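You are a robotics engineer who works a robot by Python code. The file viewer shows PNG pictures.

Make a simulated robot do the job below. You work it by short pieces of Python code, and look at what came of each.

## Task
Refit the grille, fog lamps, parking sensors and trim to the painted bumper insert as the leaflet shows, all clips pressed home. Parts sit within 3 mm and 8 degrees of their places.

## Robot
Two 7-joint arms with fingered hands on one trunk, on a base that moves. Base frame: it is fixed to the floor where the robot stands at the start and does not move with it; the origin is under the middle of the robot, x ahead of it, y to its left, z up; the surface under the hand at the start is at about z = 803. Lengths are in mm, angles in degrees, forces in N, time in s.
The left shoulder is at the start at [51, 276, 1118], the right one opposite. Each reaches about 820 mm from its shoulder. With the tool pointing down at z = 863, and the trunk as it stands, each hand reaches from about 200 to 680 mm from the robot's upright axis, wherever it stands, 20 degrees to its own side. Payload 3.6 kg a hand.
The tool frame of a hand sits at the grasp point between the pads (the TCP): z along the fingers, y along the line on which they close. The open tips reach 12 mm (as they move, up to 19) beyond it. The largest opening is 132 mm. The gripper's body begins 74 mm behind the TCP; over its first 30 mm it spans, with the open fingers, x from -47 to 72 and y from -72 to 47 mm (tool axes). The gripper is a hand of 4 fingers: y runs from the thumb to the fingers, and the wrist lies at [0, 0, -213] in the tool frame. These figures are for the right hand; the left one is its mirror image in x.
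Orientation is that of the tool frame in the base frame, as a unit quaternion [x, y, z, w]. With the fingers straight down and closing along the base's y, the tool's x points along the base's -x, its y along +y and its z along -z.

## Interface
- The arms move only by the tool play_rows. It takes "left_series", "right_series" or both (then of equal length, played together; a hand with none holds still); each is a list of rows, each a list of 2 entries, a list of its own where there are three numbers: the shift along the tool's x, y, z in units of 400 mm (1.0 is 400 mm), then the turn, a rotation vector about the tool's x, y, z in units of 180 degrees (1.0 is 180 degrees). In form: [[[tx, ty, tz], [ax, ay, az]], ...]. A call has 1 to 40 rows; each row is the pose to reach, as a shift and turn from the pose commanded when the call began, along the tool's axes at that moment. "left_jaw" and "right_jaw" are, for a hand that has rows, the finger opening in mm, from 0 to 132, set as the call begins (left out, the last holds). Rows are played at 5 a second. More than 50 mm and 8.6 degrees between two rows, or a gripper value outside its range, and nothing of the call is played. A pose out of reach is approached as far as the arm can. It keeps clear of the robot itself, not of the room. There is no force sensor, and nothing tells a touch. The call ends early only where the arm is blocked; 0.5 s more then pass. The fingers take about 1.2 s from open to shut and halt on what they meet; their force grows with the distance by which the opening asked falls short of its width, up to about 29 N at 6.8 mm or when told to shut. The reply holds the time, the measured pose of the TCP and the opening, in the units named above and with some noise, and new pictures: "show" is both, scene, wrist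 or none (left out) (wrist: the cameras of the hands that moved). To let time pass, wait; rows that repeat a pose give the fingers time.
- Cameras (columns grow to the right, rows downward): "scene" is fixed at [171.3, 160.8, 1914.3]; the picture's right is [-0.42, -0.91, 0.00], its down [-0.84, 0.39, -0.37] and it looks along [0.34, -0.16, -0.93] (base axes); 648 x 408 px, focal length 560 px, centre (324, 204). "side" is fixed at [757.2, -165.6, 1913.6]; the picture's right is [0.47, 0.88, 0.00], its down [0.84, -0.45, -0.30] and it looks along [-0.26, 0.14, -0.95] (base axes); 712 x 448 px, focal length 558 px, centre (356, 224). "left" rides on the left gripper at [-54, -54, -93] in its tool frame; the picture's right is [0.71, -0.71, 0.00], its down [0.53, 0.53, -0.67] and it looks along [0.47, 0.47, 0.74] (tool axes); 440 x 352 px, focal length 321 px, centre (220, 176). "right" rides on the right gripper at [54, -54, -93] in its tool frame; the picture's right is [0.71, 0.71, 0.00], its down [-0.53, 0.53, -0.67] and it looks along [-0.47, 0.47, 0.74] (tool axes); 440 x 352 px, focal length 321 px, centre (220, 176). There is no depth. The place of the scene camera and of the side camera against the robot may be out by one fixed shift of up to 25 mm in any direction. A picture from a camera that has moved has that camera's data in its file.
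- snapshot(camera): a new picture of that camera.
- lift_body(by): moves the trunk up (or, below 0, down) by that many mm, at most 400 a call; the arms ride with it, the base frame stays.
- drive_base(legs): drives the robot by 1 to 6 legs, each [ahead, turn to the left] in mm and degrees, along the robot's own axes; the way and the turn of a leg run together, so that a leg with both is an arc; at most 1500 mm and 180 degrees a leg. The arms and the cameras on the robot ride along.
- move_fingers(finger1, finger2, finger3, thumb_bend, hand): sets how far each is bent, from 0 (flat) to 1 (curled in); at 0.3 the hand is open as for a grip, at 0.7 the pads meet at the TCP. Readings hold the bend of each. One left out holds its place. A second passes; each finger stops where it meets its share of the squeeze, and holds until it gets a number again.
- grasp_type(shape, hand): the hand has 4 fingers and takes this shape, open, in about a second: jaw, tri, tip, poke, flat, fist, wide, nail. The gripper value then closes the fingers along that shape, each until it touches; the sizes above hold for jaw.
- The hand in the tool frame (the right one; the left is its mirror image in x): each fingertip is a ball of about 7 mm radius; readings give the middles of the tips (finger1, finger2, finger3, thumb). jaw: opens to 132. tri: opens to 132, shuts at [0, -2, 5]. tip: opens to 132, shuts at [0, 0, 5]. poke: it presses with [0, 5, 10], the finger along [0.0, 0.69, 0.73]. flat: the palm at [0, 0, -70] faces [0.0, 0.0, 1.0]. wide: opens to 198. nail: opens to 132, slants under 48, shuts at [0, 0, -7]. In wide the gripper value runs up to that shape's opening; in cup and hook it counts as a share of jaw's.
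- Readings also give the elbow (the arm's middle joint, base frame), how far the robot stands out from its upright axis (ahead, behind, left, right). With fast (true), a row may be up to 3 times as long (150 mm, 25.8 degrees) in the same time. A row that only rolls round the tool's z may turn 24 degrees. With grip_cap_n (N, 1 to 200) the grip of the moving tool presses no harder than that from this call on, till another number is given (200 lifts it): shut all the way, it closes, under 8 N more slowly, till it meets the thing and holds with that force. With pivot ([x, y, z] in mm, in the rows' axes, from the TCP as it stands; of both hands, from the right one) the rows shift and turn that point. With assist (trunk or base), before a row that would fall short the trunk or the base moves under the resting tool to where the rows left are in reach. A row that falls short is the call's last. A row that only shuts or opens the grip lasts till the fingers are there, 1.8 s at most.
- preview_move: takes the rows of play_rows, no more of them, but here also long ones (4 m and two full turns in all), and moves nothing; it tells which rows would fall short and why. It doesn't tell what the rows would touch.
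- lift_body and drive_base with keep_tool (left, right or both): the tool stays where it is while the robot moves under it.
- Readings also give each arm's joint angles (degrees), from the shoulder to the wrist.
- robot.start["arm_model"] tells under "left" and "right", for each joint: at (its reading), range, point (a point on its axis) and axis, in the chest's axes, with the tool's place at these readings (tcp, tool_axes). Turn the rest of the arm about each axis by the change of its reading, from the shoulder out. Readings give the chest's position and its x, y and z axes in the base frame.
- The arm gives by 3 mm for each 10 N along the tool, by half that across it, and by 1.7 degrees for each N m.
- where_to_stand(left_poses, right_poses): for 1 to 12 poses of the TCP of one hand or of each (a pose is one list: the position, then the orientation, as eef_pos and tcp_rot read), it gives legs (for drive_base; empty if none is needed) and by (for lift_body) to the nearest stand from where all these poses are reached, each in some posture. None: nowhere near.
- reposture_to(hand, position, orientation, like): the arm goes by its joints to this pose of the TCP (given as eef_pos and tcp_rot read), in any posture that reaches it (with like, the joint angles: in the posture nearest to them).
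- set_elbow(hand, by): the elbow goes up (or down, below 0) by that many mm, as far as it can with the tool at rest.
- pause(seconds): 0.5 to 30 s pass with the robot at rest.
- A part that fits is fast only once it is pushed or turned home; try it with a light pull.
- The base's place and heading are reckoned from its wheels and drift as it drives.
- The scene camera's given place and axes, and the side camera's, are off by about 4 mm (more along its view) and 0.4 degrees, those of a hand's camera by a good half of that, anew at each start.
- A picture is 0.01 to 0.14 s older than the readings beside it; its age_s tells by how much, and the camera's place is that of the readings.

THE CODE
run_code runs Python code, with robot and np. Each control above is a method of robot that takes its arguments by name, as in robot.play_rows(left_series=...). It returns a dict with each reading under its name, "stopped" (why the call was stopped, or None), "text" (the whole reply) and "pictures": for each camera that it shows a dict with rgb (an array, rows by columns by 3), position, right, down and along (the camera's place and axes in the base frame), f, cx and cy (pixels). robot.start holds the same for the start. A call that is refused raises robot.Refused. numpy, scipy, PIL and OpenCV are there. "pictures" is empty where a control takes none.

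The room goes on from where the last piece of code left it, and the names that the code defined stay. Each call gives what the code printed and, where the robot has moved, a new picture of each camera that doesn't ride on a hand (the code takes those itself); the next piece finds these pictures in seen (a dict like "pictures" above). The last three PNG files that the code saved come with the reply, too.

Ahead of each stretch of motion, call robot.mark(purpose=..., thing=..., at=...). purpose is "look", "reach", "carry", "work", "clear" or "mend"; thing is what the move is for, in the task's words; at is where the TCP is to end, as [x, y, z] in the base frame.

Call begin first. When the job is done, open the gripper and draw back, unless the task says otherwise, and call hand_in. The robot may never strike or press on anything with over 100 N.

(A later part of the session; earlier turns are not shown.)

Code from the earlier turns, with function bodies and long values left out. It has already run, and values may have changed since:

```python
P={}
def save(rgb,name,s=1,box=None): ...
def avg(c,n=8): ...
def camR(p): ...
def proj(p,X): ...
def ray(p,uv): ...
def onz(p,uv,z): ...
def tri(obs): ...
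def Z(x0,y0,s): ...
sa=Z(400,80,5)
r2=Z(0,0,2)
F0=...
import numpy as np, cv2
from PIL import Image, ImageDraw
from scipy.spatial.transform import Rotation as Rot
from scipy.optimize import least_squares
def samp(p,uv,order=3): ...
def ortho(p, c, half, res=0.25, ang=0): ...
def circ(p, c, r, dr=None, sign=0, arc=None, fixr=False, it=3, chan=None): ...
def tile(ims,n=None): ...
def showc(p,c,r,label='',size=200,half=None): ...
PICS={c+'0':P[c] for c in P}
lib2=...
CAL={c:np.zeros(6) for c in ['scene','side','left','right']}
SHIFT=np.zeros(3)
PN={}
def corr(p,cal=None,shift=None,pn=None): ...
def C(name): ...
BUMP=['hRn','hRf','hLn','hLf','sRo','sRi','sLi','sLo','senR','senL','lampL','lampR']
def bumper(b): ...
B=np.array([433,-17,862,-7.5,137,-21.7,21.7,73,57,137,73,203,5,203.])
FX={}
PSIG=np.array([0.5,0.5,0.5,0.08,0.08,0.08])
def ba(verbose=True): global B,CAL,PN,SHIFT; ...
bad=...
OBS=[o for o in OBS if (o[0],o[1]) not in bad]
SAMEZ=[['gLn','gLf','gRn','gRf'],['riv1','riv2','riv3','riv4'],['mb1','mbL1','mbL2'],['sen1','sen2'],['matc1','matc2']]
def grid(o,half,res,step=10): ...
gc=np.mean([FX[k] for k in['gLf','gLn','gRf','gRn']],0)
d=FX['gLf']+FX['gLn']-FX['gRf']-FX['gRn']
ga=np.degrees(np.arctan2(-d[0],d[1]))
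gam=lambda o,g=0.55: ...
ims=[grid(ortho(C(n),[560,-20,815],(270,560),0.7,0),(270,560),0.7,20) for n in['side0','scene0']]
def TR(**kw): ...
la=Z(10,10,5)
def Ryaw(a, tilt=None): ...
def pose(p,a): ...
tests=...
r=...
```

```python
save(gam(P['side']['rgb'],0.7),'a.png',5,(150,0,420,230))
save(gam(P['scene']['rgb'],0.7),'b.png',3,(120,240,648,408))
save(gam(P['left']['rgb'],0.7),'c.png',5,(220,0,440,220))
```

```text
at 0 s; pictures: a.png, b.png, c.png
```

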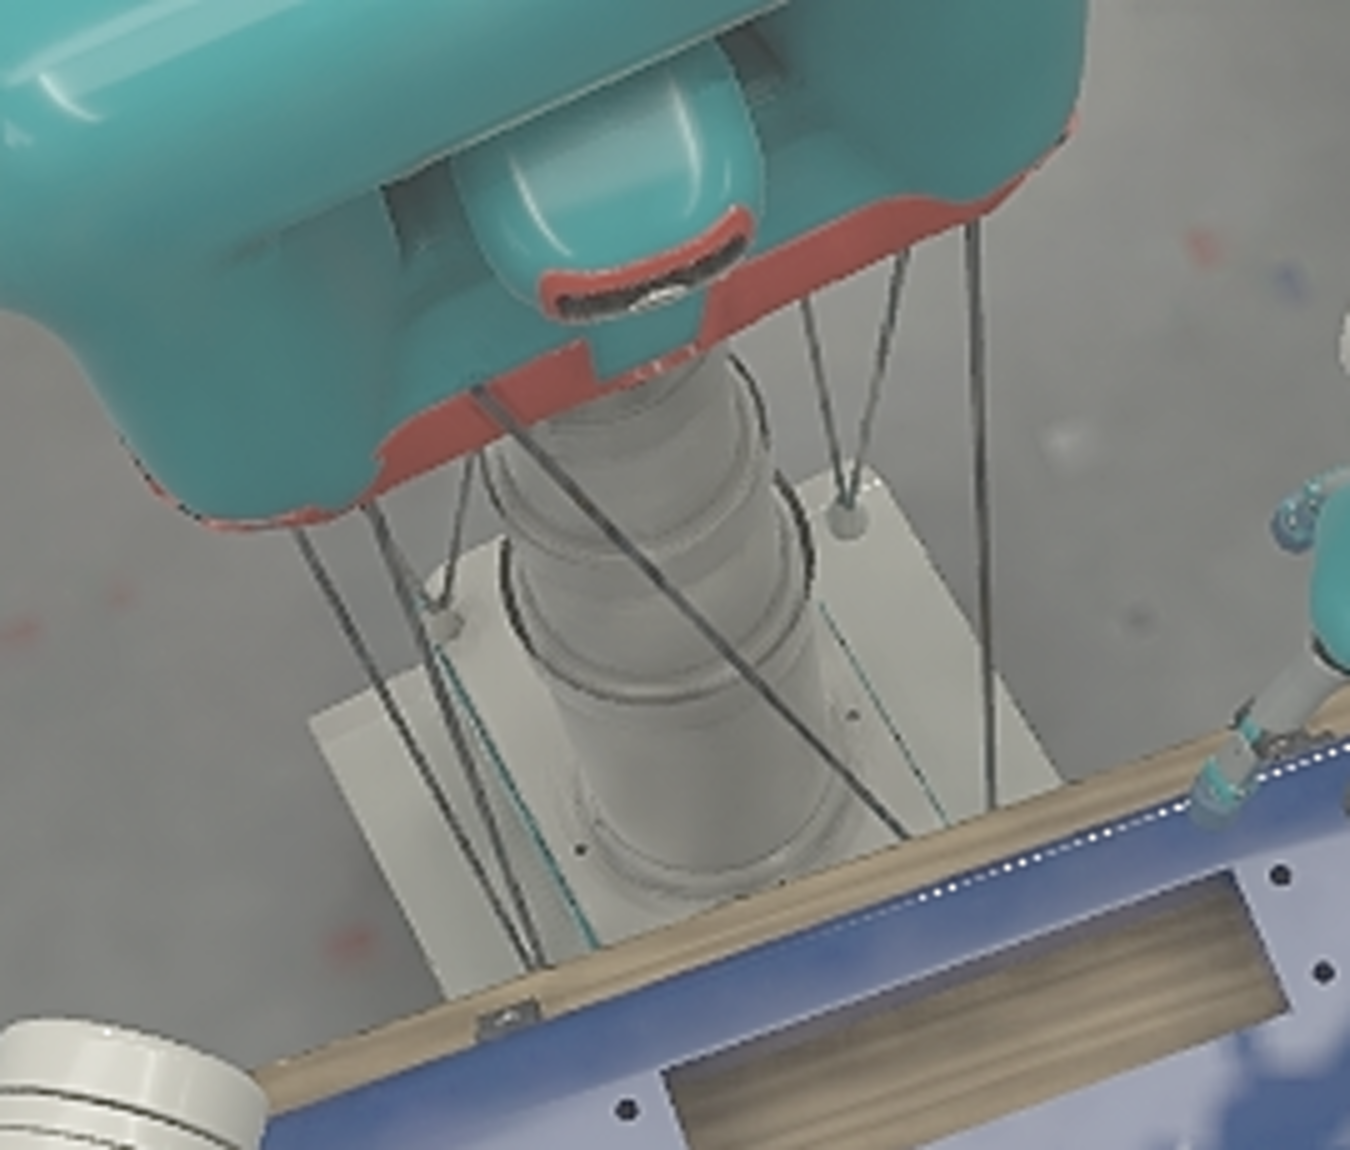

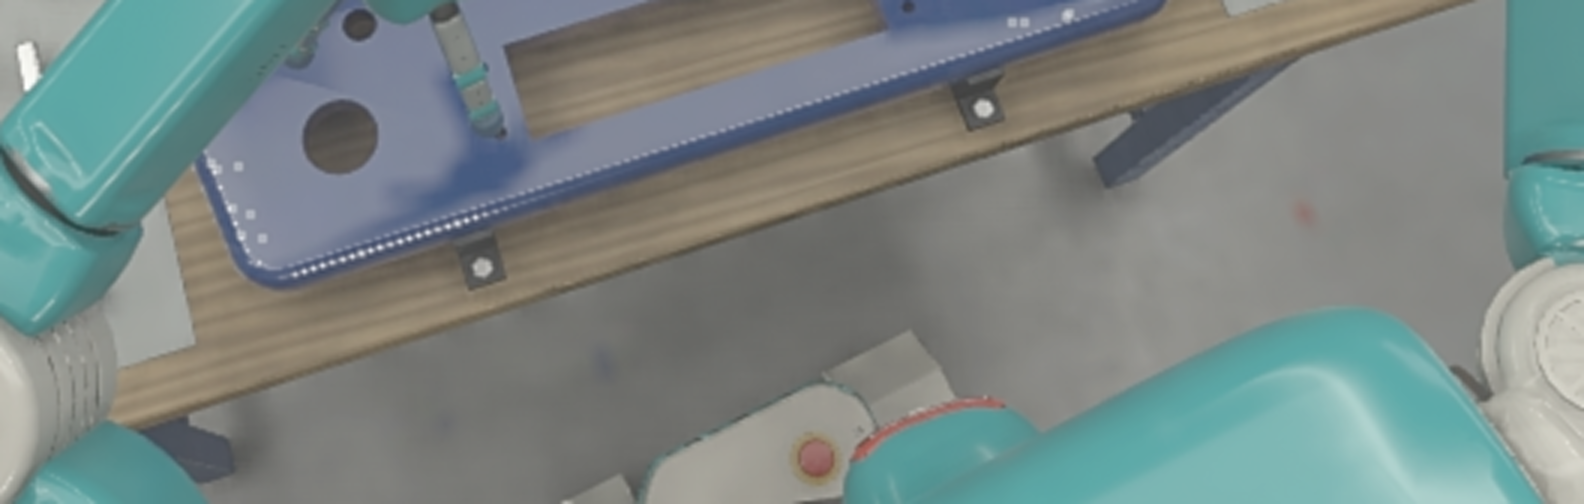

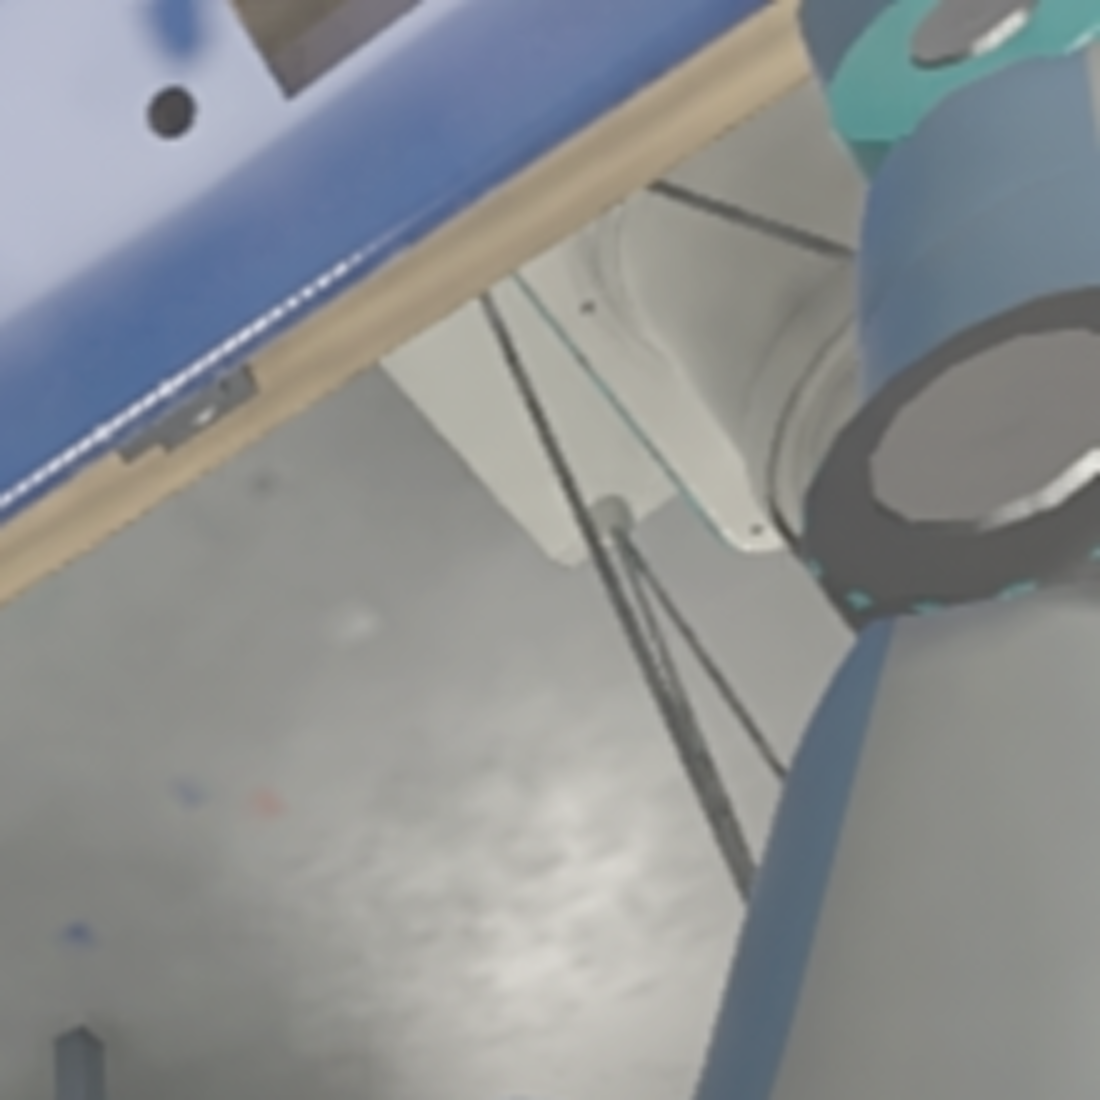

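```python
sz=Z(150,0,5)
for nm,uv in dict(lip=sz(650,372),lipR=sz(270,530),lipL=sz(980,215),head=sz(660,310),cab=sz(480,390)).items():
    print(nm,[onz(C('side0'),uv,z).round().tolist() for z in(850,950,1050,1150)])
print('rear anchor',TR(side0=sz(848,522),left0=Z(220,0,5)(612,515)))
sb2=Z(120,240,3)
for nm,uv,z in [('basefront',sb2(740,412),200),('wheel',sb2(910,332),100),('legR',sb2(1110,185),0),('legL',sb2(230,470),0),('edge',sb2(700,250),803),('shoulderlip',sb2(930,410),1100)]:
    print(nm,onz(C('scene0'),uv,z).round())
def rel(p,a,base):
    bx,by,bh=base; c,s_=np.cos(np.radians(bh)),np.sin(np.radians(bh))
    d=np.array([p[0]-bx,p[1]-by]); return [c*d[0]+s_*d[1],-s_*d[0]+c*d[1],p[2]],a-bh
T2={'left':[([669,158,830],-8),([669,158,930],-8),([436,-24,880],-8),([436,-24,960],-8),([643,440,825],45),([485,475,825],45),([572,390,825],80),([647,-13,835],0),([411,-257,880],-45),([411,-257,920],-45),([509,-34,875],-8),([521,63,875],-8),([536,168,875],0),([473,207,880],0)],
'right':[([332,-458,825],90),([510,-480,825],90),([610,-250,840],90),([560,-480,840],90),([611,-341,820],90),([625,-105,825],-8),([396,-158,875],90),([432,115,870],90),([432,115,920],90),([476,109,920],90),([473,207,880],135),([473,207,930],135),([536,168,880],135),([647,-13,835],90),([496,-131,875],-8)]}
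import time
for base in [(150,-15,-7.6),(150,0,0)]:
    print(base)
    for h in T2:
        for p,a in T2[h]:
            t=time.time(); r=robot.where_to_stand(**{h+'_poses':[pose(*rel(p,a,base))]})
            if r['legs'] or r['by']: print('  ',h,p,a,r['legs'],r['by'],round(time.time()-t,1))
```

```text
lip [[98.0, -4.0, 850.0], [161.0, -20.0, 950.0], [224.0, -36.0, 1050.0], [287.0, -52.0, 1150.0]]
lipR [[90.0, -178.0, 850.0], [154.0, -177.0, 950.0], [218.0, -176.0, 1050.0], [282.0, -176.0, 1150.0]]
lipL [[97.0, 158.0, 850.0], [160.0, 126.0, 950.0], [223.0, 95.0, 1050.0], [286.0, 63.0, 1150.0]]
head [[73.0, 14.0, 850.0], [138.0, -4.0, 950.0], [204.0, -22.0, 1050.0], [269.0, -39.0, 1150.0]]
cab [[72.0, -71.0, 850.0], [137.0, -81.0, 950.0], [203.0, -90.0, 1050.0], [268.0, -100.0, 1150.0]]
rear anchor (array([-109.24,  155.92,  261.58]), [[0.0, -0.1], [0.0, -0.1]])
basefront [247. -10. 200.]
wheel [ 247. -216.  100.]
legR [ 298. -522.    0.]
legL [435. 491.   0.]
edge [321.  27. 803.]
shoulderlip [ 171.   -1. 1100.]
(150, -15, -7.6)
   left [647, -13, 835] 0 [] -100.0 0.3
   left [411, -257, 880] -45 [[0.0, -90.0], [75.0, 0.0], [0.0, 90.0]] 0.0 0.3
   left [411, -257, 920] -45 [[0.0, -90.0], [75.0, 0.0], [0.0, 90.0]] 0.0 0.3
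   right [625, -105, 825] -8 [[0.0, -90.0], [-75.0, 0.0], [0.0, 90.0]] 0.0 0.3
   right [432, 115, 870] 90 [[0.0, -90.0], [-75.0, 0.0], [0.0, 90.0]] 0.0 0.3
   right [432, 115, 920] 90 [[0.0, -90.0], [-75.0, 0.0], [0.0, 90.0]] 0.0 0.4
   right [476, 109, 920] 90 [[0.0, -90.0], [-75.0, 0.0], [0.0, 90.0]] 0.0 0.3
   right [473, 207, 880] 135 [[0.0, -90.0], [-150.0, 0.0], [0.0, 90.0]] 0.0 0.3
   right [473, 207, 930] 135 [[0.0, -90.0], [-150.0, 0.0], [0.0, 90.0]] 0.0 0.3
   right [536, 168, 880] 135 [[0.0, -90.0], [-150.0, 0.0], [0.0, 90.0]] 0.0 0.3
   right [647, -13, 835] 90 [[0.0, 45.0], [106.1, 0.0], [0.0, -45.0]] 0.0 0.3
(150, 0, 0)
   left [669, 158, 830] -8 [] -100.0 0.3
   left [647, -13, 835] 0 [[75.0, 0.0]] 0.0 0.3
   left [411, -257, 880] -45 [[0.0, -90.0], [150.0, 0.0], [0.0, 90.0]] 0.0 0.4
   left [411, -257, 920] -45 [[0.0, -90.0], [150.0, 0.0], [0.0, 90.0]] 0.0 0.3
   right [396, -158, 875] 90 [] 100.0 0.3
   right [473, 207, 880] 135 [[0.0, -90.0], [-150.0, 0.0], [0.0, 90.0]] 0.0 0.3
   right [473, 207, 930] 135 [[0.0, -90.0], [-150.0, 0.0], [0.0, 90.0]] 0.0 0.3
   right [536, 168, 880] 135 [[0.0, 45.0], [106.1, 0.0], [0.0, -45.0]] 0.0 0.3
   right [647, -13, 835] 90 [[75.0, 0.0]] 0.0 0.3
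at 0 s; pictures: scene, side
```

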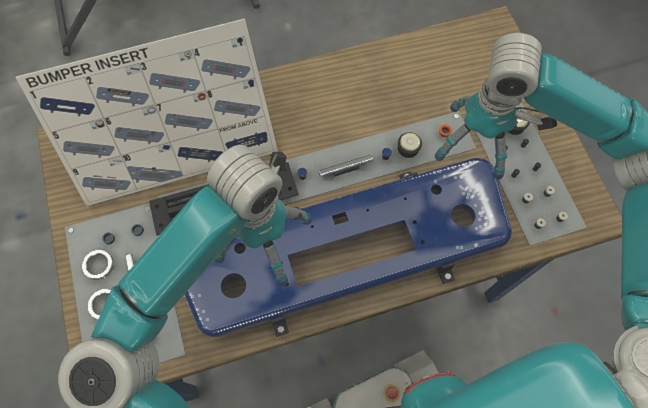

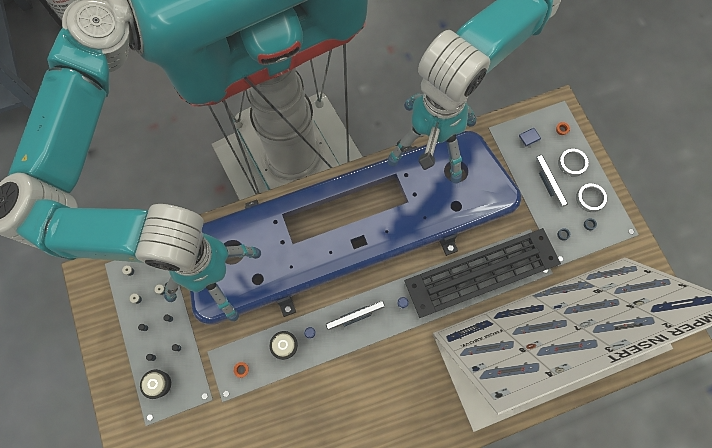

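```python
def ok(h,pl,base):
    r=robot.where_to_stand(**{h+'_poses':[pose(*rel(p,a,base)) for p,a in pl]})
    if r.get('legs') is None: return 'X'
    return ('ok' if not r['by'] else 'z%d'%r['by']) if not r['legs'] else '-'
for bx in (100,125,150,170):
    print(bx,'lampL',[(hd,ok('right',[([473,207,880],135),([473,207,925],135)],(bx,0,hd))) for hd in (5,10,15,20,25)])
    print(bx,'bezR',[(hd,ok('left',[([411,-257,875],-45),([411,-257,910],-45)],(bx,0,hd))) for hd in (-10,-15,-20,-25,-30,-35)])
    print(bx,'grille',[(hd,ok('left',[([669,158,830],-8),([650,158,900],-8),([436,-24,880],-8),([436,-24,910],-8)],(bx,0,hd))) for hd in (5,0,-5,-10)])
    print(bx,'rivL',[(hd,ok('right',[([432,115,870],90),([432,115,910],90),([476,109,910],90),([476,109,870],90)],(bx,0,hd))) for hd in (10,5,0,-5)])
    print(bx,'rivR',[(hd,ok('right',[([396,-158,870],90),([396,-158,910],90),([332,-458,820],90),([510,-480,820],90)],(bx,0,hd))) for hd in (10,5,0,-5)])
    print(bx,'sen2',[(hd,ok('left',[([647,-13,830],0),([640,-13,900],0)],(bx,0,hd))) for hd in (0,-5,-10,-15,-20)])
    print(bx,'stripR',[(hd,ok('right',[([625,-105,820],-8),([620,-105,890],-8)],(bx,0,hd))) for hd in (5,0,-5,-10)])
```

```text
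100 lampL [(5, '-'), (10, '-'), (15, '-'), (20, '-'), (25, '-')]
100 bezR [(-10, '-'), (-15, '-'), (-20, '-'), (-25, '-'), (-30, '-'), (-35, 'ok')]
100 grille [(5, '-'), (0, '-'), (-5, '-'), (-10, 'ok')]
100 rivL [(10, 'ok'), (5, 'ok'), (0, '-'), (-5, '-')]
100 rivR [(10, 'z100'), (5, 'ok'), (0, 'ok'), (-5, 'ok')]
100 sen2 [(0, '-'), (-5, '-'), (-10, '-'), (-15, '-'), (-20, 'ok')]
100 stripR [(5, 'ok'), (0, '-'), (-5, '-'), (-10, '-')]
125 lampL [(5, '-'), (10, '-'), (15, '-'), (20, '-'), (25, 'ok')]
125 bezR [(-10, '-'), (-15, '-'), (-20, '-'), (-25, '-'), (-30, 'ok'), (-35, 'ok')]
125 grille [(5, '-'), (0, '-'), (-5, 'ok'), (-10, 'ok')]
125 rivL [(10, 'ok'), (5, 'ok'), (0, '-'), (-5, '-')]
125 rivR [(10, '-'), (5, 'z100'), (0, 'ok'), (-5, 'ok')]
125 sen2 [(0, '-'), (-5, '-'), (-10, '-'), (-15, 'ok'), (-20, 'ok')]
125 stripR [(5, 'ok'), (0, 'ok'), (-5, '-'), (-10, '-')]
150 lampL [(5, '-'), (10, '-'), (15, '-'), (20, 'ok'), (25, 'ok')]
150 bezR [(-10, '-'), (-15, '-'), (-20, '-'), (-25, '-'), (-30, 'ok'), (-35, 'ok')]
150 grille [(5, '-'), (0, 'ok'), (-5, 'ok'), (-10, 'ok')]
150 rivL [(10, 'ok'), (5, 'ok'), (0, 'ok'), (-5, '-')]
150 rivR [(10, '-'), (5, '-'), (0, 'z100'), (-5, 'ok')]
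150 sen2 [(0, '-'), (-5, '-'), (-10, 'z-100'), (-15, 'ok'), (-20, 'ok')]
150 stripR [(5, 'ok'), (0, 'ok'), (-5, 'ok'), (-10, '-')]
170 lampL [(5, '-'), (10, '-'), (15, '-'), (20, 'ok'), (25, 'ok')]
170 bezR [(-10, '-'), (-15, '-'), (-20, '-'), (-25, '-'), (-30, 'ok'), (-35, 'ok')]
170 grille [(5, 'z-100'), (0, 'ok'), (-5, 'ok'), (-10, 'ok')]
170 rivL [(10, 'ok'), (5, 'ok'), (0, 'ok'), (-5, '-')]
170 rivR [(10, 'z200'), (5, '-'), (0, 'z100'), (-5, 'z100')]
170 sen2 [(0, '-'), (-5, 'z-100'), (-10, 'ok'), (-15, 'ok'), (-20, 'ok')]
170 stripR [(5, 'ok'), (0, 'ok'), (-5, 'ok'), (-10, 'z-100')]
at 0 s; pictures: scene, side
```

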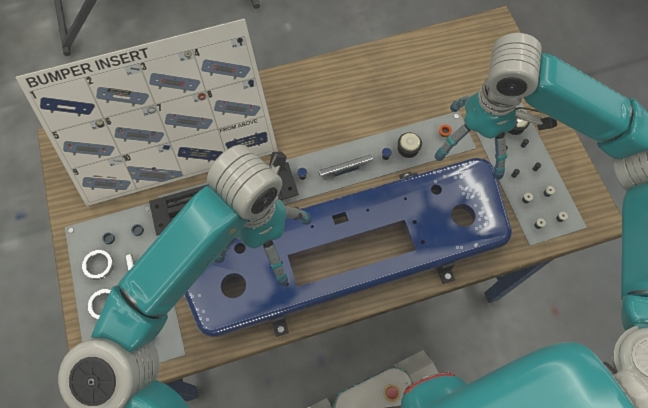

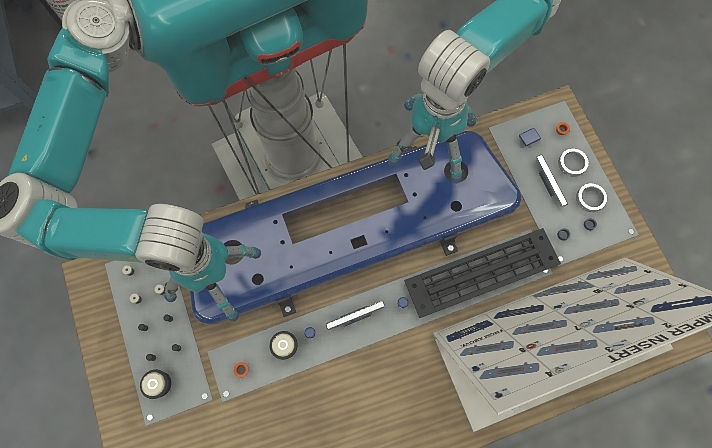

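```python
AM=robot.start['arm_model']
def fk(h,q,full=False):
    m=AM[h]; R=np.eye(3); t=np.zeros(3); pts=[]
    for i in range(7):
        a=np.array(m['axis'][i]); a=a/np.linalg.norm(a); p=np.array(m['point'][i])
        pts.append(R@p+t)
        Ri=Rot.from_rotvec(a*np.radians(q[i]-m['at'][i])).as_matrix()
        t=R@(p-Ri@p)+t; R=R@Ri
    out=(R@np.array(m['tcp'])+t, R@np.array(m['tool_axes']).T)
    return out+(np.array(pts),) if full else out
CH=(np.array(robot.start['chest position']),np.array(robot.start['chest axes']).T)
def ik(h,p,a,base=(0,0,0),dz=0,q0=None):
    p,a=rel(p,a,base); pc=CH[1].T@(np.array(p)-CH[0]-[0,0,dz]); Rc=CH[1].T@Ryaw(a)
    rg=np.array(AM[h]['range']); mid=rg.mean(1); hw=(rg[:,1]-rg[:,0])/2
    def f(q):
        t,R=fk(h,q); mg=hw-np.abs(q-mid)
        return np.concatenate([t-pc,200*Rot.from_matrix(R@Rc.T).as_rotvec(),0.3*np.exp(-mg/12)])
    q0=np.clip(AM[h]['at'] if q0 is None else q0,rg[:,0]+1,rg[:,1]-1)
    s=least_squares(f,q0,bounds=(rg[:,0],rg[:,1]),max_nfev=60)
    return s.x.round(0),round(float(np.linalg.norm(s.fun[:6])),1),fk(h,s.x,True)[2][3].round(0)
for base,dz in [((140,0,0),0),((140,0,0),50),((150,0,0),50),((150,0,0),0)]:
    print(base,dz)
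    for h,p,a in [('right',[396,-158,870],90),('right',[432,115,870],90),('right',[476,109,870],90),('right',[476,109,910],90),('right',[332,-458,820],90),('right',[510,-480,820],90),('left',[669,158,830],-8),('left',[436,-24,880],-8)]:
        print('  ',h,p,*ik(h,p,a,base,dz))
```

```text
(140, 0, 0) 0
   right [396, -158, 870] [  59.   44.  -55.  144.   80. -108.   15.] 0.0 [ 294. -432.  -83.]
   right [432, 115, 870] [102.   5. -83.  92.  94. -78.  16.] 0.0 [ 329. -164.   59.]
   right [476, 109, 870] [101.   6. -83.  86.  95. -79.   8.] 0.0 [ 334. -175.   55.]
   right [476, 109, 910] [105.   8. -81.  86.  99. -81.   8.] 0.0 [ 331. -177.   82.]
   right [332, -458, 820] [ -1. 130. -42. 143.  82. -32. -48.] 0.0 [  42. -536.  185.]
   right [510, -480, 820] [ 37.  94. -50. 111.  89. -72. -61.] 0.0 [ 103. -585.   32.]
   left [669, 158, 830] [  87.   40.  -87.   80.  -86.   75. -132.] 0.0 [337. 374.  33.]
   left [436, -24, 880] [107.  21. -91. 111. -82.  69. -79.] 0.0 [337. 241. 112.]
(140, 0, 0) 50
   right [396, -158, 870] [ 64.  48. -72. 142.  71. -94.  15.] 0.0 [ 294. -443.  -60.]
   right [432, 115, 870] [100.   2. -90.  90.  92. -72.  16.] 0.0 [ 328. -156.   41.]
   right [476, 109, 870] [ 99.   4. -90.  84.  94. -72.   8.] 0.0 [ 332. -167.   39.]
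   right [476, 109, 910] [100.   6. -84.  85.  94. -78.   8.] 0.0 [ 334. -174.   50.]
   right [332, -458, 820] [-11. 116. -35. 139.  68. -38. -40.] 0.0 [  45. -571.  121.]
   right [510, -480, 820] [ 33.  88. -51. 108.  83. -68. -61.] 0.0 [ 112. -584.    1.]
   left [669, 158, 830] [  81.   37.  -86.   77.  -91.   73. -133.] 0.0 [338. 368.  -3.]
   left [436, -24, 880] [102.  18. -95. 110. -89.  66. -78.] 0.0 [344. 234.  78.]
(150, 0, 0) 50
   right [396, -158, 870] [ 63.  47. -72. 144.  70. -95.  17.] 0.0 [ 294. -442.  -65.]
   right [432, 115, 870] [ 99.   2. -89.  91.  91. -73.  18.] 0.0 [ 328. -155.   37.]
   right [476, 109, 870] [ 99.   4. -90.  85.  93. -73.  10.] 0.0 [ 332. -167.   37.]
   right [476, 109, 910] [100.   6. -84.  87.  94. -78.  10.] 0.0 [ 334. -173.   51.]
   right [332, -458, 820] [-10. 118. -39. 140.  66. -36. -38.] 0.0 [  44. -568.  127.]
   right [510, -480, 820] [ 31.  90. -51. 110.  83. -67. -60.] 0.0 [ 105. -586.    6.]
   left [669, 158, 830] [  80.   39.  -85.   80.  -93.   74. -130.] 0.0 [335. 376.  -5.]
   left [436, -24, 880] [103.  18. -95. 111. -89.  66. -76.] 0.0 [343. 230.  81.]
(150, 0, 0) 0
   right [396, -158, 870] [  54.   39.  -50.  144.   79. -115.   15.] 5.2 [ 288. -417. -116.]
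   right [432, 115, 870] [102.   4. -83.  93.  94. -78.  18.] 0.0 [ 329. -162.   58.]
   right [476, 109, 870] [100.   6. -83.  88.  94. -79.  10.] 0.0 [ 334. -175.   54.]
   right [476, 109, 910] [105.   8. -81.  88. 100. -81.  10.] 0.0 [ 330. -177.   85.]
   right [332, -458, 820] [ -8. 134. -40. 144.  80. -26. -45.] 0.0 [  54. -522.  200.]
   right [510, -480, 820] [ 33.  95. -47. 113.  89. -71. -61.] 0.0 [  94. -587.   34.]
   left [669, 158, 830] [  85.   42.  -85.   83.  -88.   77. -130.] 0.0 [334. 381.  28.]
   left [436, -24, 880] [108.  21. -91. 113. -82.  68. -77.] 0.0 [336. 238. 116.]
at 0 s; pictures: none, as the robot has not moved
```

```python
lib3 = r'''
S=dict(robot.start); LOG=[]
def meas(h): return np.array(S[h+'_eef_pos'],float),Rot.from_quat(S[h+'_tcp_rot']).as_matrix()
def yawof(R): return float(np.degrees(np.arctan2(R[1,1],R[0,1])))
CMD={}
def resync(h=None):
    for k in ([h] if h else ['left','right']): CMD[k]=meas(k)
def upd(r):
    for k,v in r.items():
        if k!='pictures': S[k]=v
    LOG.append({k:v for k,v in r.items() if k!='pictures'}); return r
def stat(h):
    p,R=meas(h); c,Rc=CMD[h]
    print(h,'t',S['t'],'pos',p,'err',p-c,'rot err',np.degrees(Rot.from_matrix(R@Rc.T).as_rotvec()),'yaw',round(yawof(R),1),'w',S[h+'_width'],'stop',S['stopped'])
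def rows(h,poses):
    p0,R0=CMD[h]
    return [[(R0.T@(np.array(p)-p0)/400).tolist(),(Rot.from_matrix(R0.T@R).as_rotvec()/np.pi).tolist()] for p,R in poses]
def path(h,wps,vmax=42.,acc=16.,vend=8.,rad=35.,wmax=8.0,n=None):
    # wps: [(pos, yaw or None)]; rounded polyline with eased speed; returns poses
    p0,R0=CMD[h]; y0=yawof(R0); pts=[np.array(p0,float)]; ys=[y0]
    for p,a in wps:
        pts.append(np.array(p,float)); ys.append(ys[-1] if a is None else ys[-1]+(a-ys[-1]+180)%360-180)
    Q=[np.r_[p,y] for p,y in zip(pts,ys)]; D=[Q[0]]
    for i in range(1,len(Q)-1):
        a,b,c=Q[i-1],Q[i],Q[i+1]; la=np.linalg.norm((b-a)[:3])+1e-6; lc=np.linalg.norm((c-b)[:3])+1e-6
        s0=b+(a-b)*min(rad/la,0.5); s1=b+(c-b)*min(rad/lc,0.5)
        D+=[(1-t)**2*s0+2*t*(1-t)*b+t*t*s1 for t in np.linspace(0,1,12)]
    D.append(Q[-1]); D=np.array(D)
    dd=np.diff(D,axis=0); seg=np.maximum(np.linalg.norm(dd[:,:3],axis=1),np.abs(dd[:,3])*vmax/wmax)+1e-9
    s=np.r_[0,np.cumsum(seg)]; L=s[-1]; st=[]; x=0; v=0
    while x<L-1e-6:
        v=min(v+acc,vmax,max(min(vend,vmax),np.sqrt(vend**2+2*acc*max(L-x,0))-acc)); x+=v; st.append(x)
    st=np.array(st or [L]); st=st*L/st[-1]
    if n and n>len(st): st=np.interp(np.arange(1,n+1)/n,np.arange(0,len(st)+1)/len(st),np.r_[0,st])
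    out=[]
    E=Rot.from_matrix(R0@Ryaw(y0).T).as_rotvec()
    for x in st:
        q=np.array([np.interp(x,s,D[:,k]) for k in range(4)])
        out.append((q[:3],Rot.from_rotvec(E*(1-x/L)).as_matrix()@Ryaw(q[3])))
    return out
def play(h,poses,jaw=None,quiet=False,**kw):
    a={h+'_series':rows(h,poses)}
    if jaw is not None: a[h+'_jaw']=float(jaw)
    r=upd(robot.play_rows(**a,**kw)); CMD[h]=(np.array(poses[-1][0],float),poses[-1][1])
    if r['stopped']: print('STOPPED',r['stopped'],r['text'][:500])
    if not quiet: stat(h)
    return r
def prev(h,poses):
    r=robot.preview_move(**{h+'_series':rows(h,poses)}); return r['text']
def go(h,wps,jaw=None,cap=None,check=True,**kw):
    ps=path(h,wps,**kw)
    if check:
        t=prev(h,ps)
        if 'short' in t and 'no row' not in t.lower(): raise RuntimeError(t)
    return play(h,ps,jaw,**({'grip_cap_n':cap} if cap else {}))
def grip(h,w,cap=None):
    return play(h,[CMD[h]],w,**({'grip_cap_n':cap} if cap else {}))
NP=[0]
def shot(c,n=4):
    ims=[]
    for i in range(n):
        p=robot.snapshot(camera=c)['pictures'][c]; ims.append(p['rgb'].astype(np.float32))
    q=dict(p); f=np.mean(ims,0); q['rgb']=np.clip(f,0,255).astype(np.uint8); q['f32']=f; q['cam']=c
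    if c in('left','right'): q['tool']=meas(c); q['cmd']=CMD[c]; q['tips']=np.array(S[c+'_fingertips'])
    NP[0]+=1; name=c+str(NP[0]); PICS[name]=q; return name
def mark(p,t,at): robot.mark(purpose=p,thing=t,at=[float(round(v,1)) for v in at])
'''
exec(lib3)
mark('reach','grille',[669,158,831])
r=upd(robot.drive_base(legs=[[135,0]])); print(r['text']); resync()
ps=path('left',[([660,158,900],-7.9)]); print(len(ps)); print(prev('left',ps))
for c in ['left','right']:
    n=shot(c); p=PICS[n]; t,R=meas(c); print(n,R.T@(p['position']-t),R.T@camR(p))
    save(p['rgb'],c+'.png',2)
```

```text
t: 1.6
left_eef_pos: [598.7, 128.7, 1067.8]
left_tcp_rot: [-0.001, 1.0, 0.0, -0.001]
left_width: 131.8
left_shape: jaw
left_bend: [0.3, 0.3, 0.3, 0.3]
left_fingertips: [[-74.1, -0.4, 5.0], [-0.2, 73.8, 4.4], [73.1, 0.5, 5.6], [0.4, -72.9, 4.9]]
left_joint angles: [95.3, 42.7, -55.2, 89.7, -80.1, 110.0, -20.0]
left_elbow: [477.9, 371.3, 1179.9]
right_eef_pos: [620.2, -283.5, 1028.3]
right_tcp_rot: [-0.001, 1.0, 0.0, -0.002]
right_width: 131.8
right_shape: jaw
right_bend: [0.3, 0.3, 0.3, 0.3]
right_fingertips: [[71.7, -0.4, 5.3], [-0.2, 71.9, 4.9], [-72.4, 0.2, 4.8], [0.1, -73.0, 4.5]]
right_joint angles: [76.5, 57.9, -41.2, 93.8, 91.0, -115.3, -38.6]
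right_elbow: [434.0, -468.9, 1120.0]
trunk travel left (down, up): [-375.0, 301.0]
robot x, y, heading: [126.5, -2.4, 0.1]
stands out: [566.0, 257.0, 442.0, 546.0]
chest position: [146.9, -1.6, 1098.3]
chest axes: [[0.9987, 0.0012, -0.0516], [-0.0012, 1.0, 0.0], [0.0516, 0.0, 0.9987]]
16
every row is in reach
left fingertips at the last pose, as now bent (base frame): [[648.0, 85.0, 896.0], [731.0, 147.0, 896.0], [668.0, 230.0, 896.0], [586.0, 168.0, 896.0]]
left1 [-53.51 -55.21 -92.01] [[ 0.71  0.53  0.47]
 [-0.71  0.53  0.47]
 [ 0.   -0.67  0.74]]
right2 [ 53.38 -54.29 -93.09] [[ 0.71 -0.53 -0.47]
 [ 0.71  0.53  0.47]
 [ 0.   -0.67  0.74]]
at 2 s; pictures: scene, side, left.png, right.png
```

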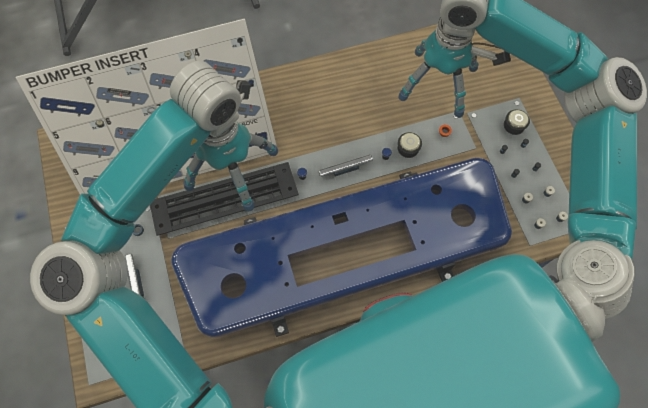

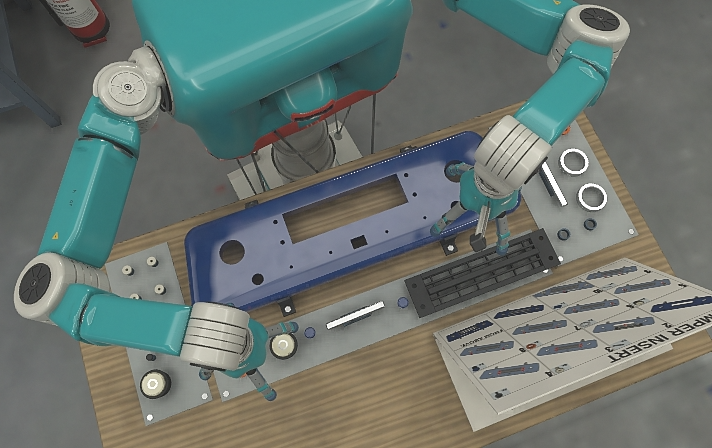

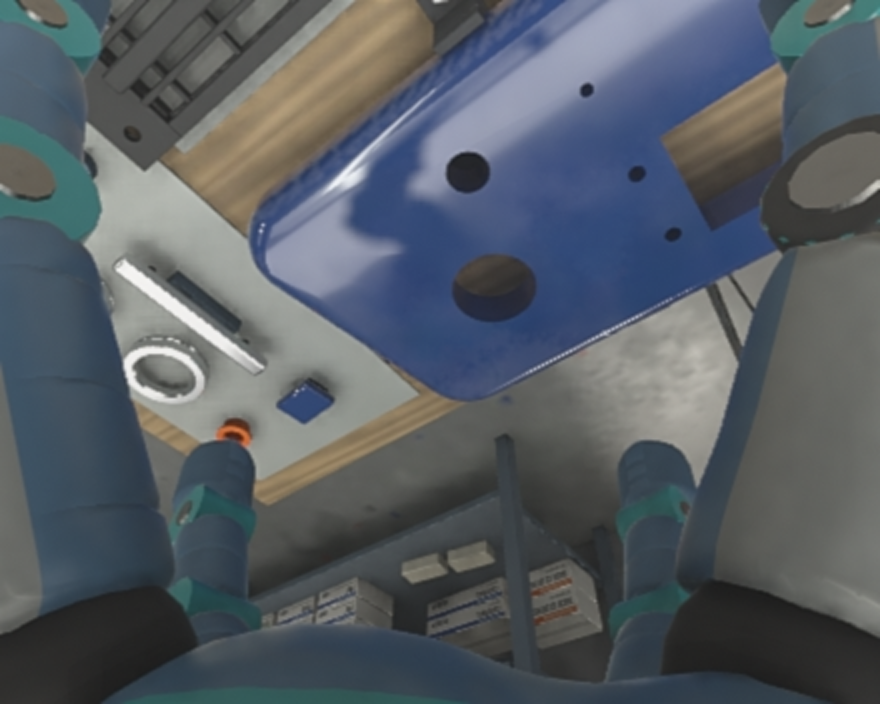

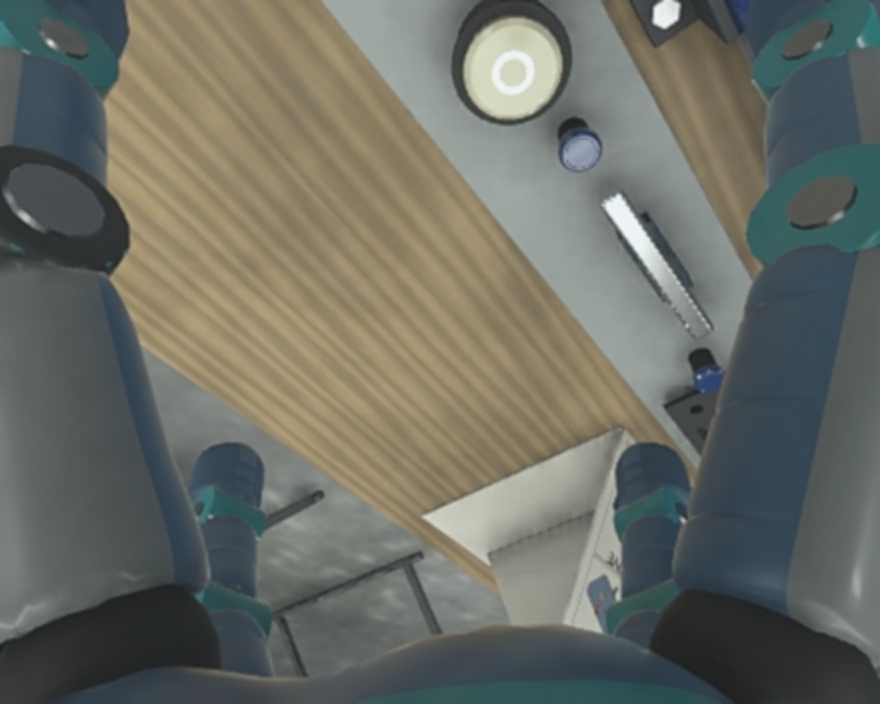

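```python
lib4 = r'''
EO={0:np.zeros(3),1:np.zeros(3)}; EP=[1]; PIV=np.array([450.,0,0])
def eT(e):
    Rz=Rot.from_rotvec([0,0,np.radians(e[2])]).as_matrix(); return Rz,PIV-Rz@PIV+np.array([e[0],e[1],0])
def toW(p,R): Rz,t=eT(EO[EP[0]]); return Rz@p+t,Rz@R
def toR(p,R): Rz,t=eT(EO[EP[0]]); return Rz.T@(p-t),Rz.T@R
def measR(h): return np.array(S[h+'_eef_pos'],float),Rot.from_quat(S[h+'_tcp_rot']).as_matrix()
def meas(h): return toW(*measR(h))
class Cmd:
    def __init__(s): s.d={}
    def __getitem__(s,h): return toW(*s.d[h])
    def __setitem__(s,h,v): s.d[h]=toR(np.array(v[0],float),v[1])
def corr(p,cal=None,shift=None,pn=None,eo=None):
    c=p['cam']; cal=CAL[c] if cal is None else cal; shift=SHIFT if shift is None else shift
    if '_R' not in p: p['_R']=camR(p)
    R=p['_R']; q=dict(p); del q['_R']
    R2=R@Rot.from_rotvec(np.radians(cal[3:6])).as_matrix()
    pos=p['position']+R@cal[:3]
    if c in('scene','side'): pos=pos+shift
    else:
        Rz,t=eT((EO if eo is None else eo)[p['ep']]); pos=Rz@pos+t; R2=Rz@R2
    if pn is not None:
        pos=pos+pn[:3]; R2=Rot.from_rotvec(np.radians(pn[3:])).as_matrix()@R2
    q['position']=pos; q['right'],q['down'],q['along']=R2.T
    return q
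def shot(c,n=4):
    ims=[]
    for i in range(n):
        p=robot.snapshot(camera=c)['pictures'][c]; ims.append(p['rgb'].astype(np.float32))
    q=dict(p); f=np.mean(ims,0); q['rgb']=np.clip(f,0,255).astype(np.uint8); q['f32']=f; q['cam']=c; q['ep']=EP[0]
    if c in('left','right'): q['tool']=measR(c); q['cmd']=CMD.d[c]; q['tips']=np.array(S[c+'_fingertips'])
    NP[0]+=1; name=c+str(NP[0]); PICS[name]=q; return name
ZPRI={}
def ba(verbose=True):
    global CAL,SHIFT,PN,B
    from scipy.sparse import lil_matrix
    names=sorted({o[1] for o in OBS}-set(BUMP)); cams=list(CAL)
    hp=sorted({o[0] for o in OBS if PICS[o[0]]['cam'] in('left','right')}); eps=[e for e in EO if e!=1]
    for k in names:
        if k not in FX:
            ob=[(C(o[0]),o[2]) for o in OBS if o[1]==k]
            FX[k]=tri(ob)[0] if len(ob)>1 else onz(*ob[0],820)
    x0=np.concatenate([CAL[c] for c in cams]+[SHIFT,B]+[EO[e] for e in eps]+[PN.get(h,np.zeros(6)) for h in hp]+[FX[k] for k in names])
    byp={}
    for o in OBS: byp.setdefault(o[0],[]).append(o)
    nb=len(B); oe=27+nb; op=oe+3*len(eps); of=op+6*len(hp)
    def un(x):
        cal={c:x[6*i:6*i+6] for i,c in enumerate(cams)}; eo={e:x[oe+3*i:oe+3*i+3] for i,e in enumerate(eps)}; eo[1]=np.zeros(3)
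        pn={h:x[op+6*i:op+6*i+6] for i,h in enumerate(hp)}
        F={k:x[of+3*i:of+3*i+3] for i,k in enumerate(names)}; F.update(bumper(x[27:oe])); return cal,x[24:27],x[27:oe],pn,F,eo
    Z0={k:FX[k][2] for k in names}
    def res(x,det=False):
        cal,sh,b,pn,F,eo=un(x); r=[]; D=[]
        for n,os_ in byp.items():
            p=corr(PICS[n],cal[PICS[n]['cam']],sh,pn.get(n),eo)
            q=(np.array([F[o[1]] for o in os_])-p['position'])@np.array([p['right'],p['down'],p['along']]).T
            e=np.stack([p['cx']+p['f']*q[:,0]/q[:,2],p['cy']+p['f']*q[:,1]/q[:,2]],1)-np.array([o[2] for o in os_])
            w=e/np.array([o[3] for o in os_])[:,None]
            nn=np.linalg.norm(w,axis=1,keepdims=True); w=w*np.sqrt(2/(np.sqrt(1+nn**2/4)+1))
            r.append(w.ravel())
            if det: D+=[(n,o[1],ee) for o,ee in zip(os_,e)]
        for c in cams:
            r.append(cal[c]/(np.array([3,3,6,.3,.3,.3]) if c in('scene','side') else np.array([1.6,1.6,2.5,.2,.2,.2])))
        r.append(sh/15); r.append([(b[5]+b[6])/0.01])
        for e in eps: r.append(eo[e]/[6,6,0.7])
        for h in hp: r.append(pn[h]/PSIG)
        r.append([(F[k][2]-Z0[k])/50 for k in names])
        r.append([(F[k][2]-z)/sg for k,(z,sg) in ZPRI.items()])
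        for g in SAMEZ:
            zz=np.array([F[k][2] for k in g if k in F]); r.append((zz-zz.mean())/0.15)
        return D if det else np.concatenate(r)
    x=x0.copy(); J=None
    def jac(x):
        r0=res(x); J=np.zeros((len(r0),len(x)))
        for i in range(len(x)):
            y=x.copy(); y[i]+=1e-4; J[:,i]=(res(y)-r0)/1e-4
        return J
    for it in range(4):
        J=jac(x); H=np.linalg.inv(J.T@J+1e-9*np.eye(len(x))); d0=None
        for j in range(4):
            d=-H@(J.T@res(x)); x=x+d
            if d0 is None: d0=np.abs(d).max()
        if d0<0.1: break
    cal,sh,b,pn,F,eo=un(x); CAL=cal; SHIFT=sh; B=b; PN.update(pn); FX.update(F); EO.update(eo)
    sd=np.sqrt(np.diag(H))
    if verbose:
        for i,c in enumerate(cams): print(c,CAL[c],sd[6*i:6*i+6])
        print('EO',EO,'B',B,'sd',sd[27:31],'cost',round(0.5*np.sum(res(x)**2),1),len(res(x)))
        print('big',[(n,k,np.round(e,1).tolist()) for n,k,e in res(x,True) if np.linalg.norm(e)>0.7])
        print('pn',{h:PN[h].round(2).tolist() for h in hp[-4:]})
FR=dict(hRn=(4.25,1),hRf=(4.25,1),hLn=(4.25,1),hLf=(4.25,1),sRo=(2.9,1),sRi=(2.9,1),sLi=(2.9,1),sLo=(2.9,1),senR=(11,1),senL=(11,1),lampL=(24.2,1),lampR=(24.2,1),
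 riv1=(9,-1),riv2=(9,-1),riv3=(9,-1),riv4=(9,-1),gLn=(4.4,1),gLf=(4.4,1),gRn=(4.4,1),gRf=(4.4,1),mb1=(5.2,-1),mbL1=(5.2,-1),mbL2=(5.2,-1))
TILES=[]
def obs(n,ks,sig=0.25,add=True):
    p=C(n); H,W=p['rgb'].shape[:2]
    for k in ks:
        r,sg=FR[k]; u=proj(p,FX[k])
        if not(5<u[0]<W-5 and 5<u[1]<H-5): print(k,'out'); continue
        c,rr,e=circ(p,FX[k],r,max(2.5,0.25*r),sg)
        good=abs(rr-r)<0.55+0.02*r and e<0.2
        print(n,k,'d',(c-FX[k])[:2],'r',round(rr,2),'e',round(e,2),'' if good else 'BAD')
        TILES.append(showc(p,c,rr,k+' '+n,150))
        if good and add:
            OBS[:]=[o for o in OBS if (o[0],o[1])!=(n,k)]; OBS.append([n,k,proj(p,c),sig])
def tiles(name='t.png',n=8):
    Image.fromarray(tile(TILES,min(n,len(TILES)))).save(name); TILES.clear()
'''
exec(lib4)
for n in PICS: PICS[n]['ep']=0 if n.endswith('0') else 1
CMD=Cmd(); resync()
sc=shot('scene',8); sd_=shot('side',8); print(sc,sd_)
obs('left1',['sLo','hLf','hLn','senL','lampL','gLn'])
obs(sc,['sLo','hLf','hLn','gRf'],0.3); obs(sd_,['lampR','riv4'],0.3)
OBS.append(['right2','lamp1',circ(C('right2'),FX['lamp1'],7,2.5,-1)[0],0.3]); OBS[-1][2]=proj(C('right2'),OBS[-1][2])
obs('right2',['gRf'])
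tiles()
ba()
```

```text
scene3 side4
left1 sLo d [ 0.72 -0.01] r 3.03 e 0.04 
left1 hLf d [0.62 0.03] r 4.3 e 0.05 
left1 hLn d [0.5  0.07] r 4.25 e 0.07 
left1 senL d [0.6  0.08] r 10.98 e 0.05 
left1 lampL d [0.38 0.19] r 24.12 e 0.07 
left1 gLn d [0.42 0.04] r 4.57 e 0.05 
scene3 sLo d [ 0.09 -0.11] r 2.65 e 0.05 
scene3 hLf d [-0.1 -0.2] r 4.06 e 0.06 
scene3 hLn d [ 0.03 -0.16] r 4.0 e 0.09 
scene3 gRf d [0.59 0.39] r 4.85 e 0.22 BAD
side4 lampR d [-0.19  0.1 ] r 24.15 e 0.17 
side4 riv4 d [-0.18  0.06] r 8.88 e 0.15 
right2 gRf d [-0.06  2.  ] r 4.32 e 0.08 
scene [ 0.18  0.63 -0.74  0.05 -0.14  0.15] [2.35 2.76 4.14 0.17 0.13 0.12]
side [ 0.07  0.92  1.02 -0.19 -0.18  0.11] [2.35 2.76 4.05 0.2  0.13 0.12]
left [ 0.1  -0.18  1.65  0.04  0.02 -0.03] [1.46 1.39 1.7  0.17 0.16 0.13]
right [-0.26  0.63 -1.24  0.06 -0.05 -0.02] [1.41 1.42 1.76 0.14 0.14 0.15]
EO {0: array([0.29, 0.22, 0.1 ]), 1: array([0., 0., 0.])} B [436.46 -24.12 860.58  -7.55 137.64 -21.97  21.97  73.8   57.86 137.59  73.83 204.45   6.02 234.46] sd [1.81 1.61 2.09 0.13] cost 6.5 244
big []
pn {'left0': [0.1, -0.05, -0.07, -0.01, -0.01, 0.0], 'left1': [-0.12, 0.06, 0.01, 0.01, 0.01, 0.01], 'right0': [-0.09, 0.05, 0.2, 0.02, 0.01, 0.02], 'right2': [0.12, -0.06, -0.13, -0.03, -0.01, -0.02]}
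at 2 s; pictures: t.png
```

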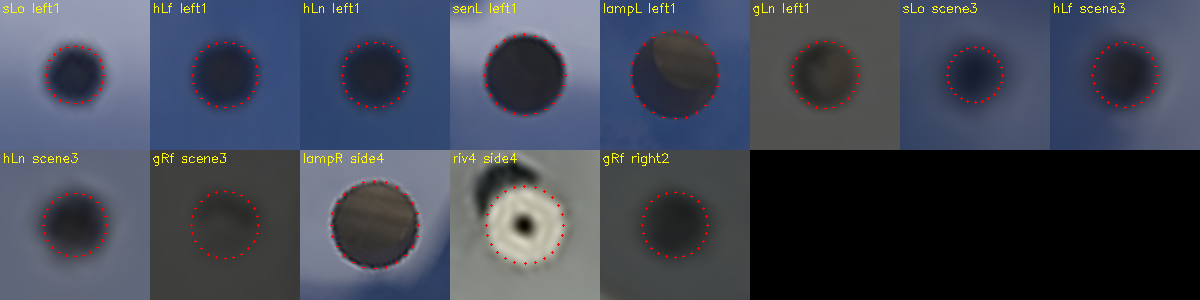

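```python
gc=np.mean([FX[k] for k in['gLf','gLn','gRf','gRn']],0); d=FX['gLf']+FX['gLn']-FX['gRf']-FX['gRn']; ga=np.degrees(np.arctan2(-d[0],d[1])); print(gc,ga)
mark('reach','grille',[gc[0],gc[1],831])
r=upd(robot.grasp_type(shape='tip',hand='left')); print(S['left_fingertips'],S['left_bend'])
r=go('left',[([gc[0]-10,gc[1],950],ga),([gc[0],gc[1],880],ga)],jaw=34)
print(S['left_fingertips'],S['left_bend'],S['left_joint angles'],S['chest position'])
n=shot('left'); save(gam(PICS[n]['rgb'],0.7),'a.png',3); print(n)
p=PICS[n]; t,R=meas('left'); print(n,R.T@(p['position']-t))
```

```text
[669.21 158.36 816.27] -7.81368991359897
[[-94.8, -0.8, -7.4], [-0.2, 73.8, 4.4], [94.3, -0.2, -6.5], [0.4, -72.9, 4.9]] [0.09, 0.3, 0.09, 0.21]
left t 7.1 pos [668.1 157.9 879.6] err [-1.11 -0.46 -0.4 ] rot err [ 0.1   0.24 -0.21] yaw -8.0 w 34.5 stop None
[[-91.9, 0.4, -5.6], [0.5, 23.3, 5.3], [95.8, -0.1, -9.9], [-0.1, -23.7, 4.3]] [0.09, 0.6, 0.06, 0.59] [82.7, 40.4, -70.4, 80.0, -92.1, 89.5, -132.3] [146.2, -0.6, 1096.1]
left5
left5 [-53.71 -54.02 -94.63]
at 7 s; pictures: scene, side, a.png
```

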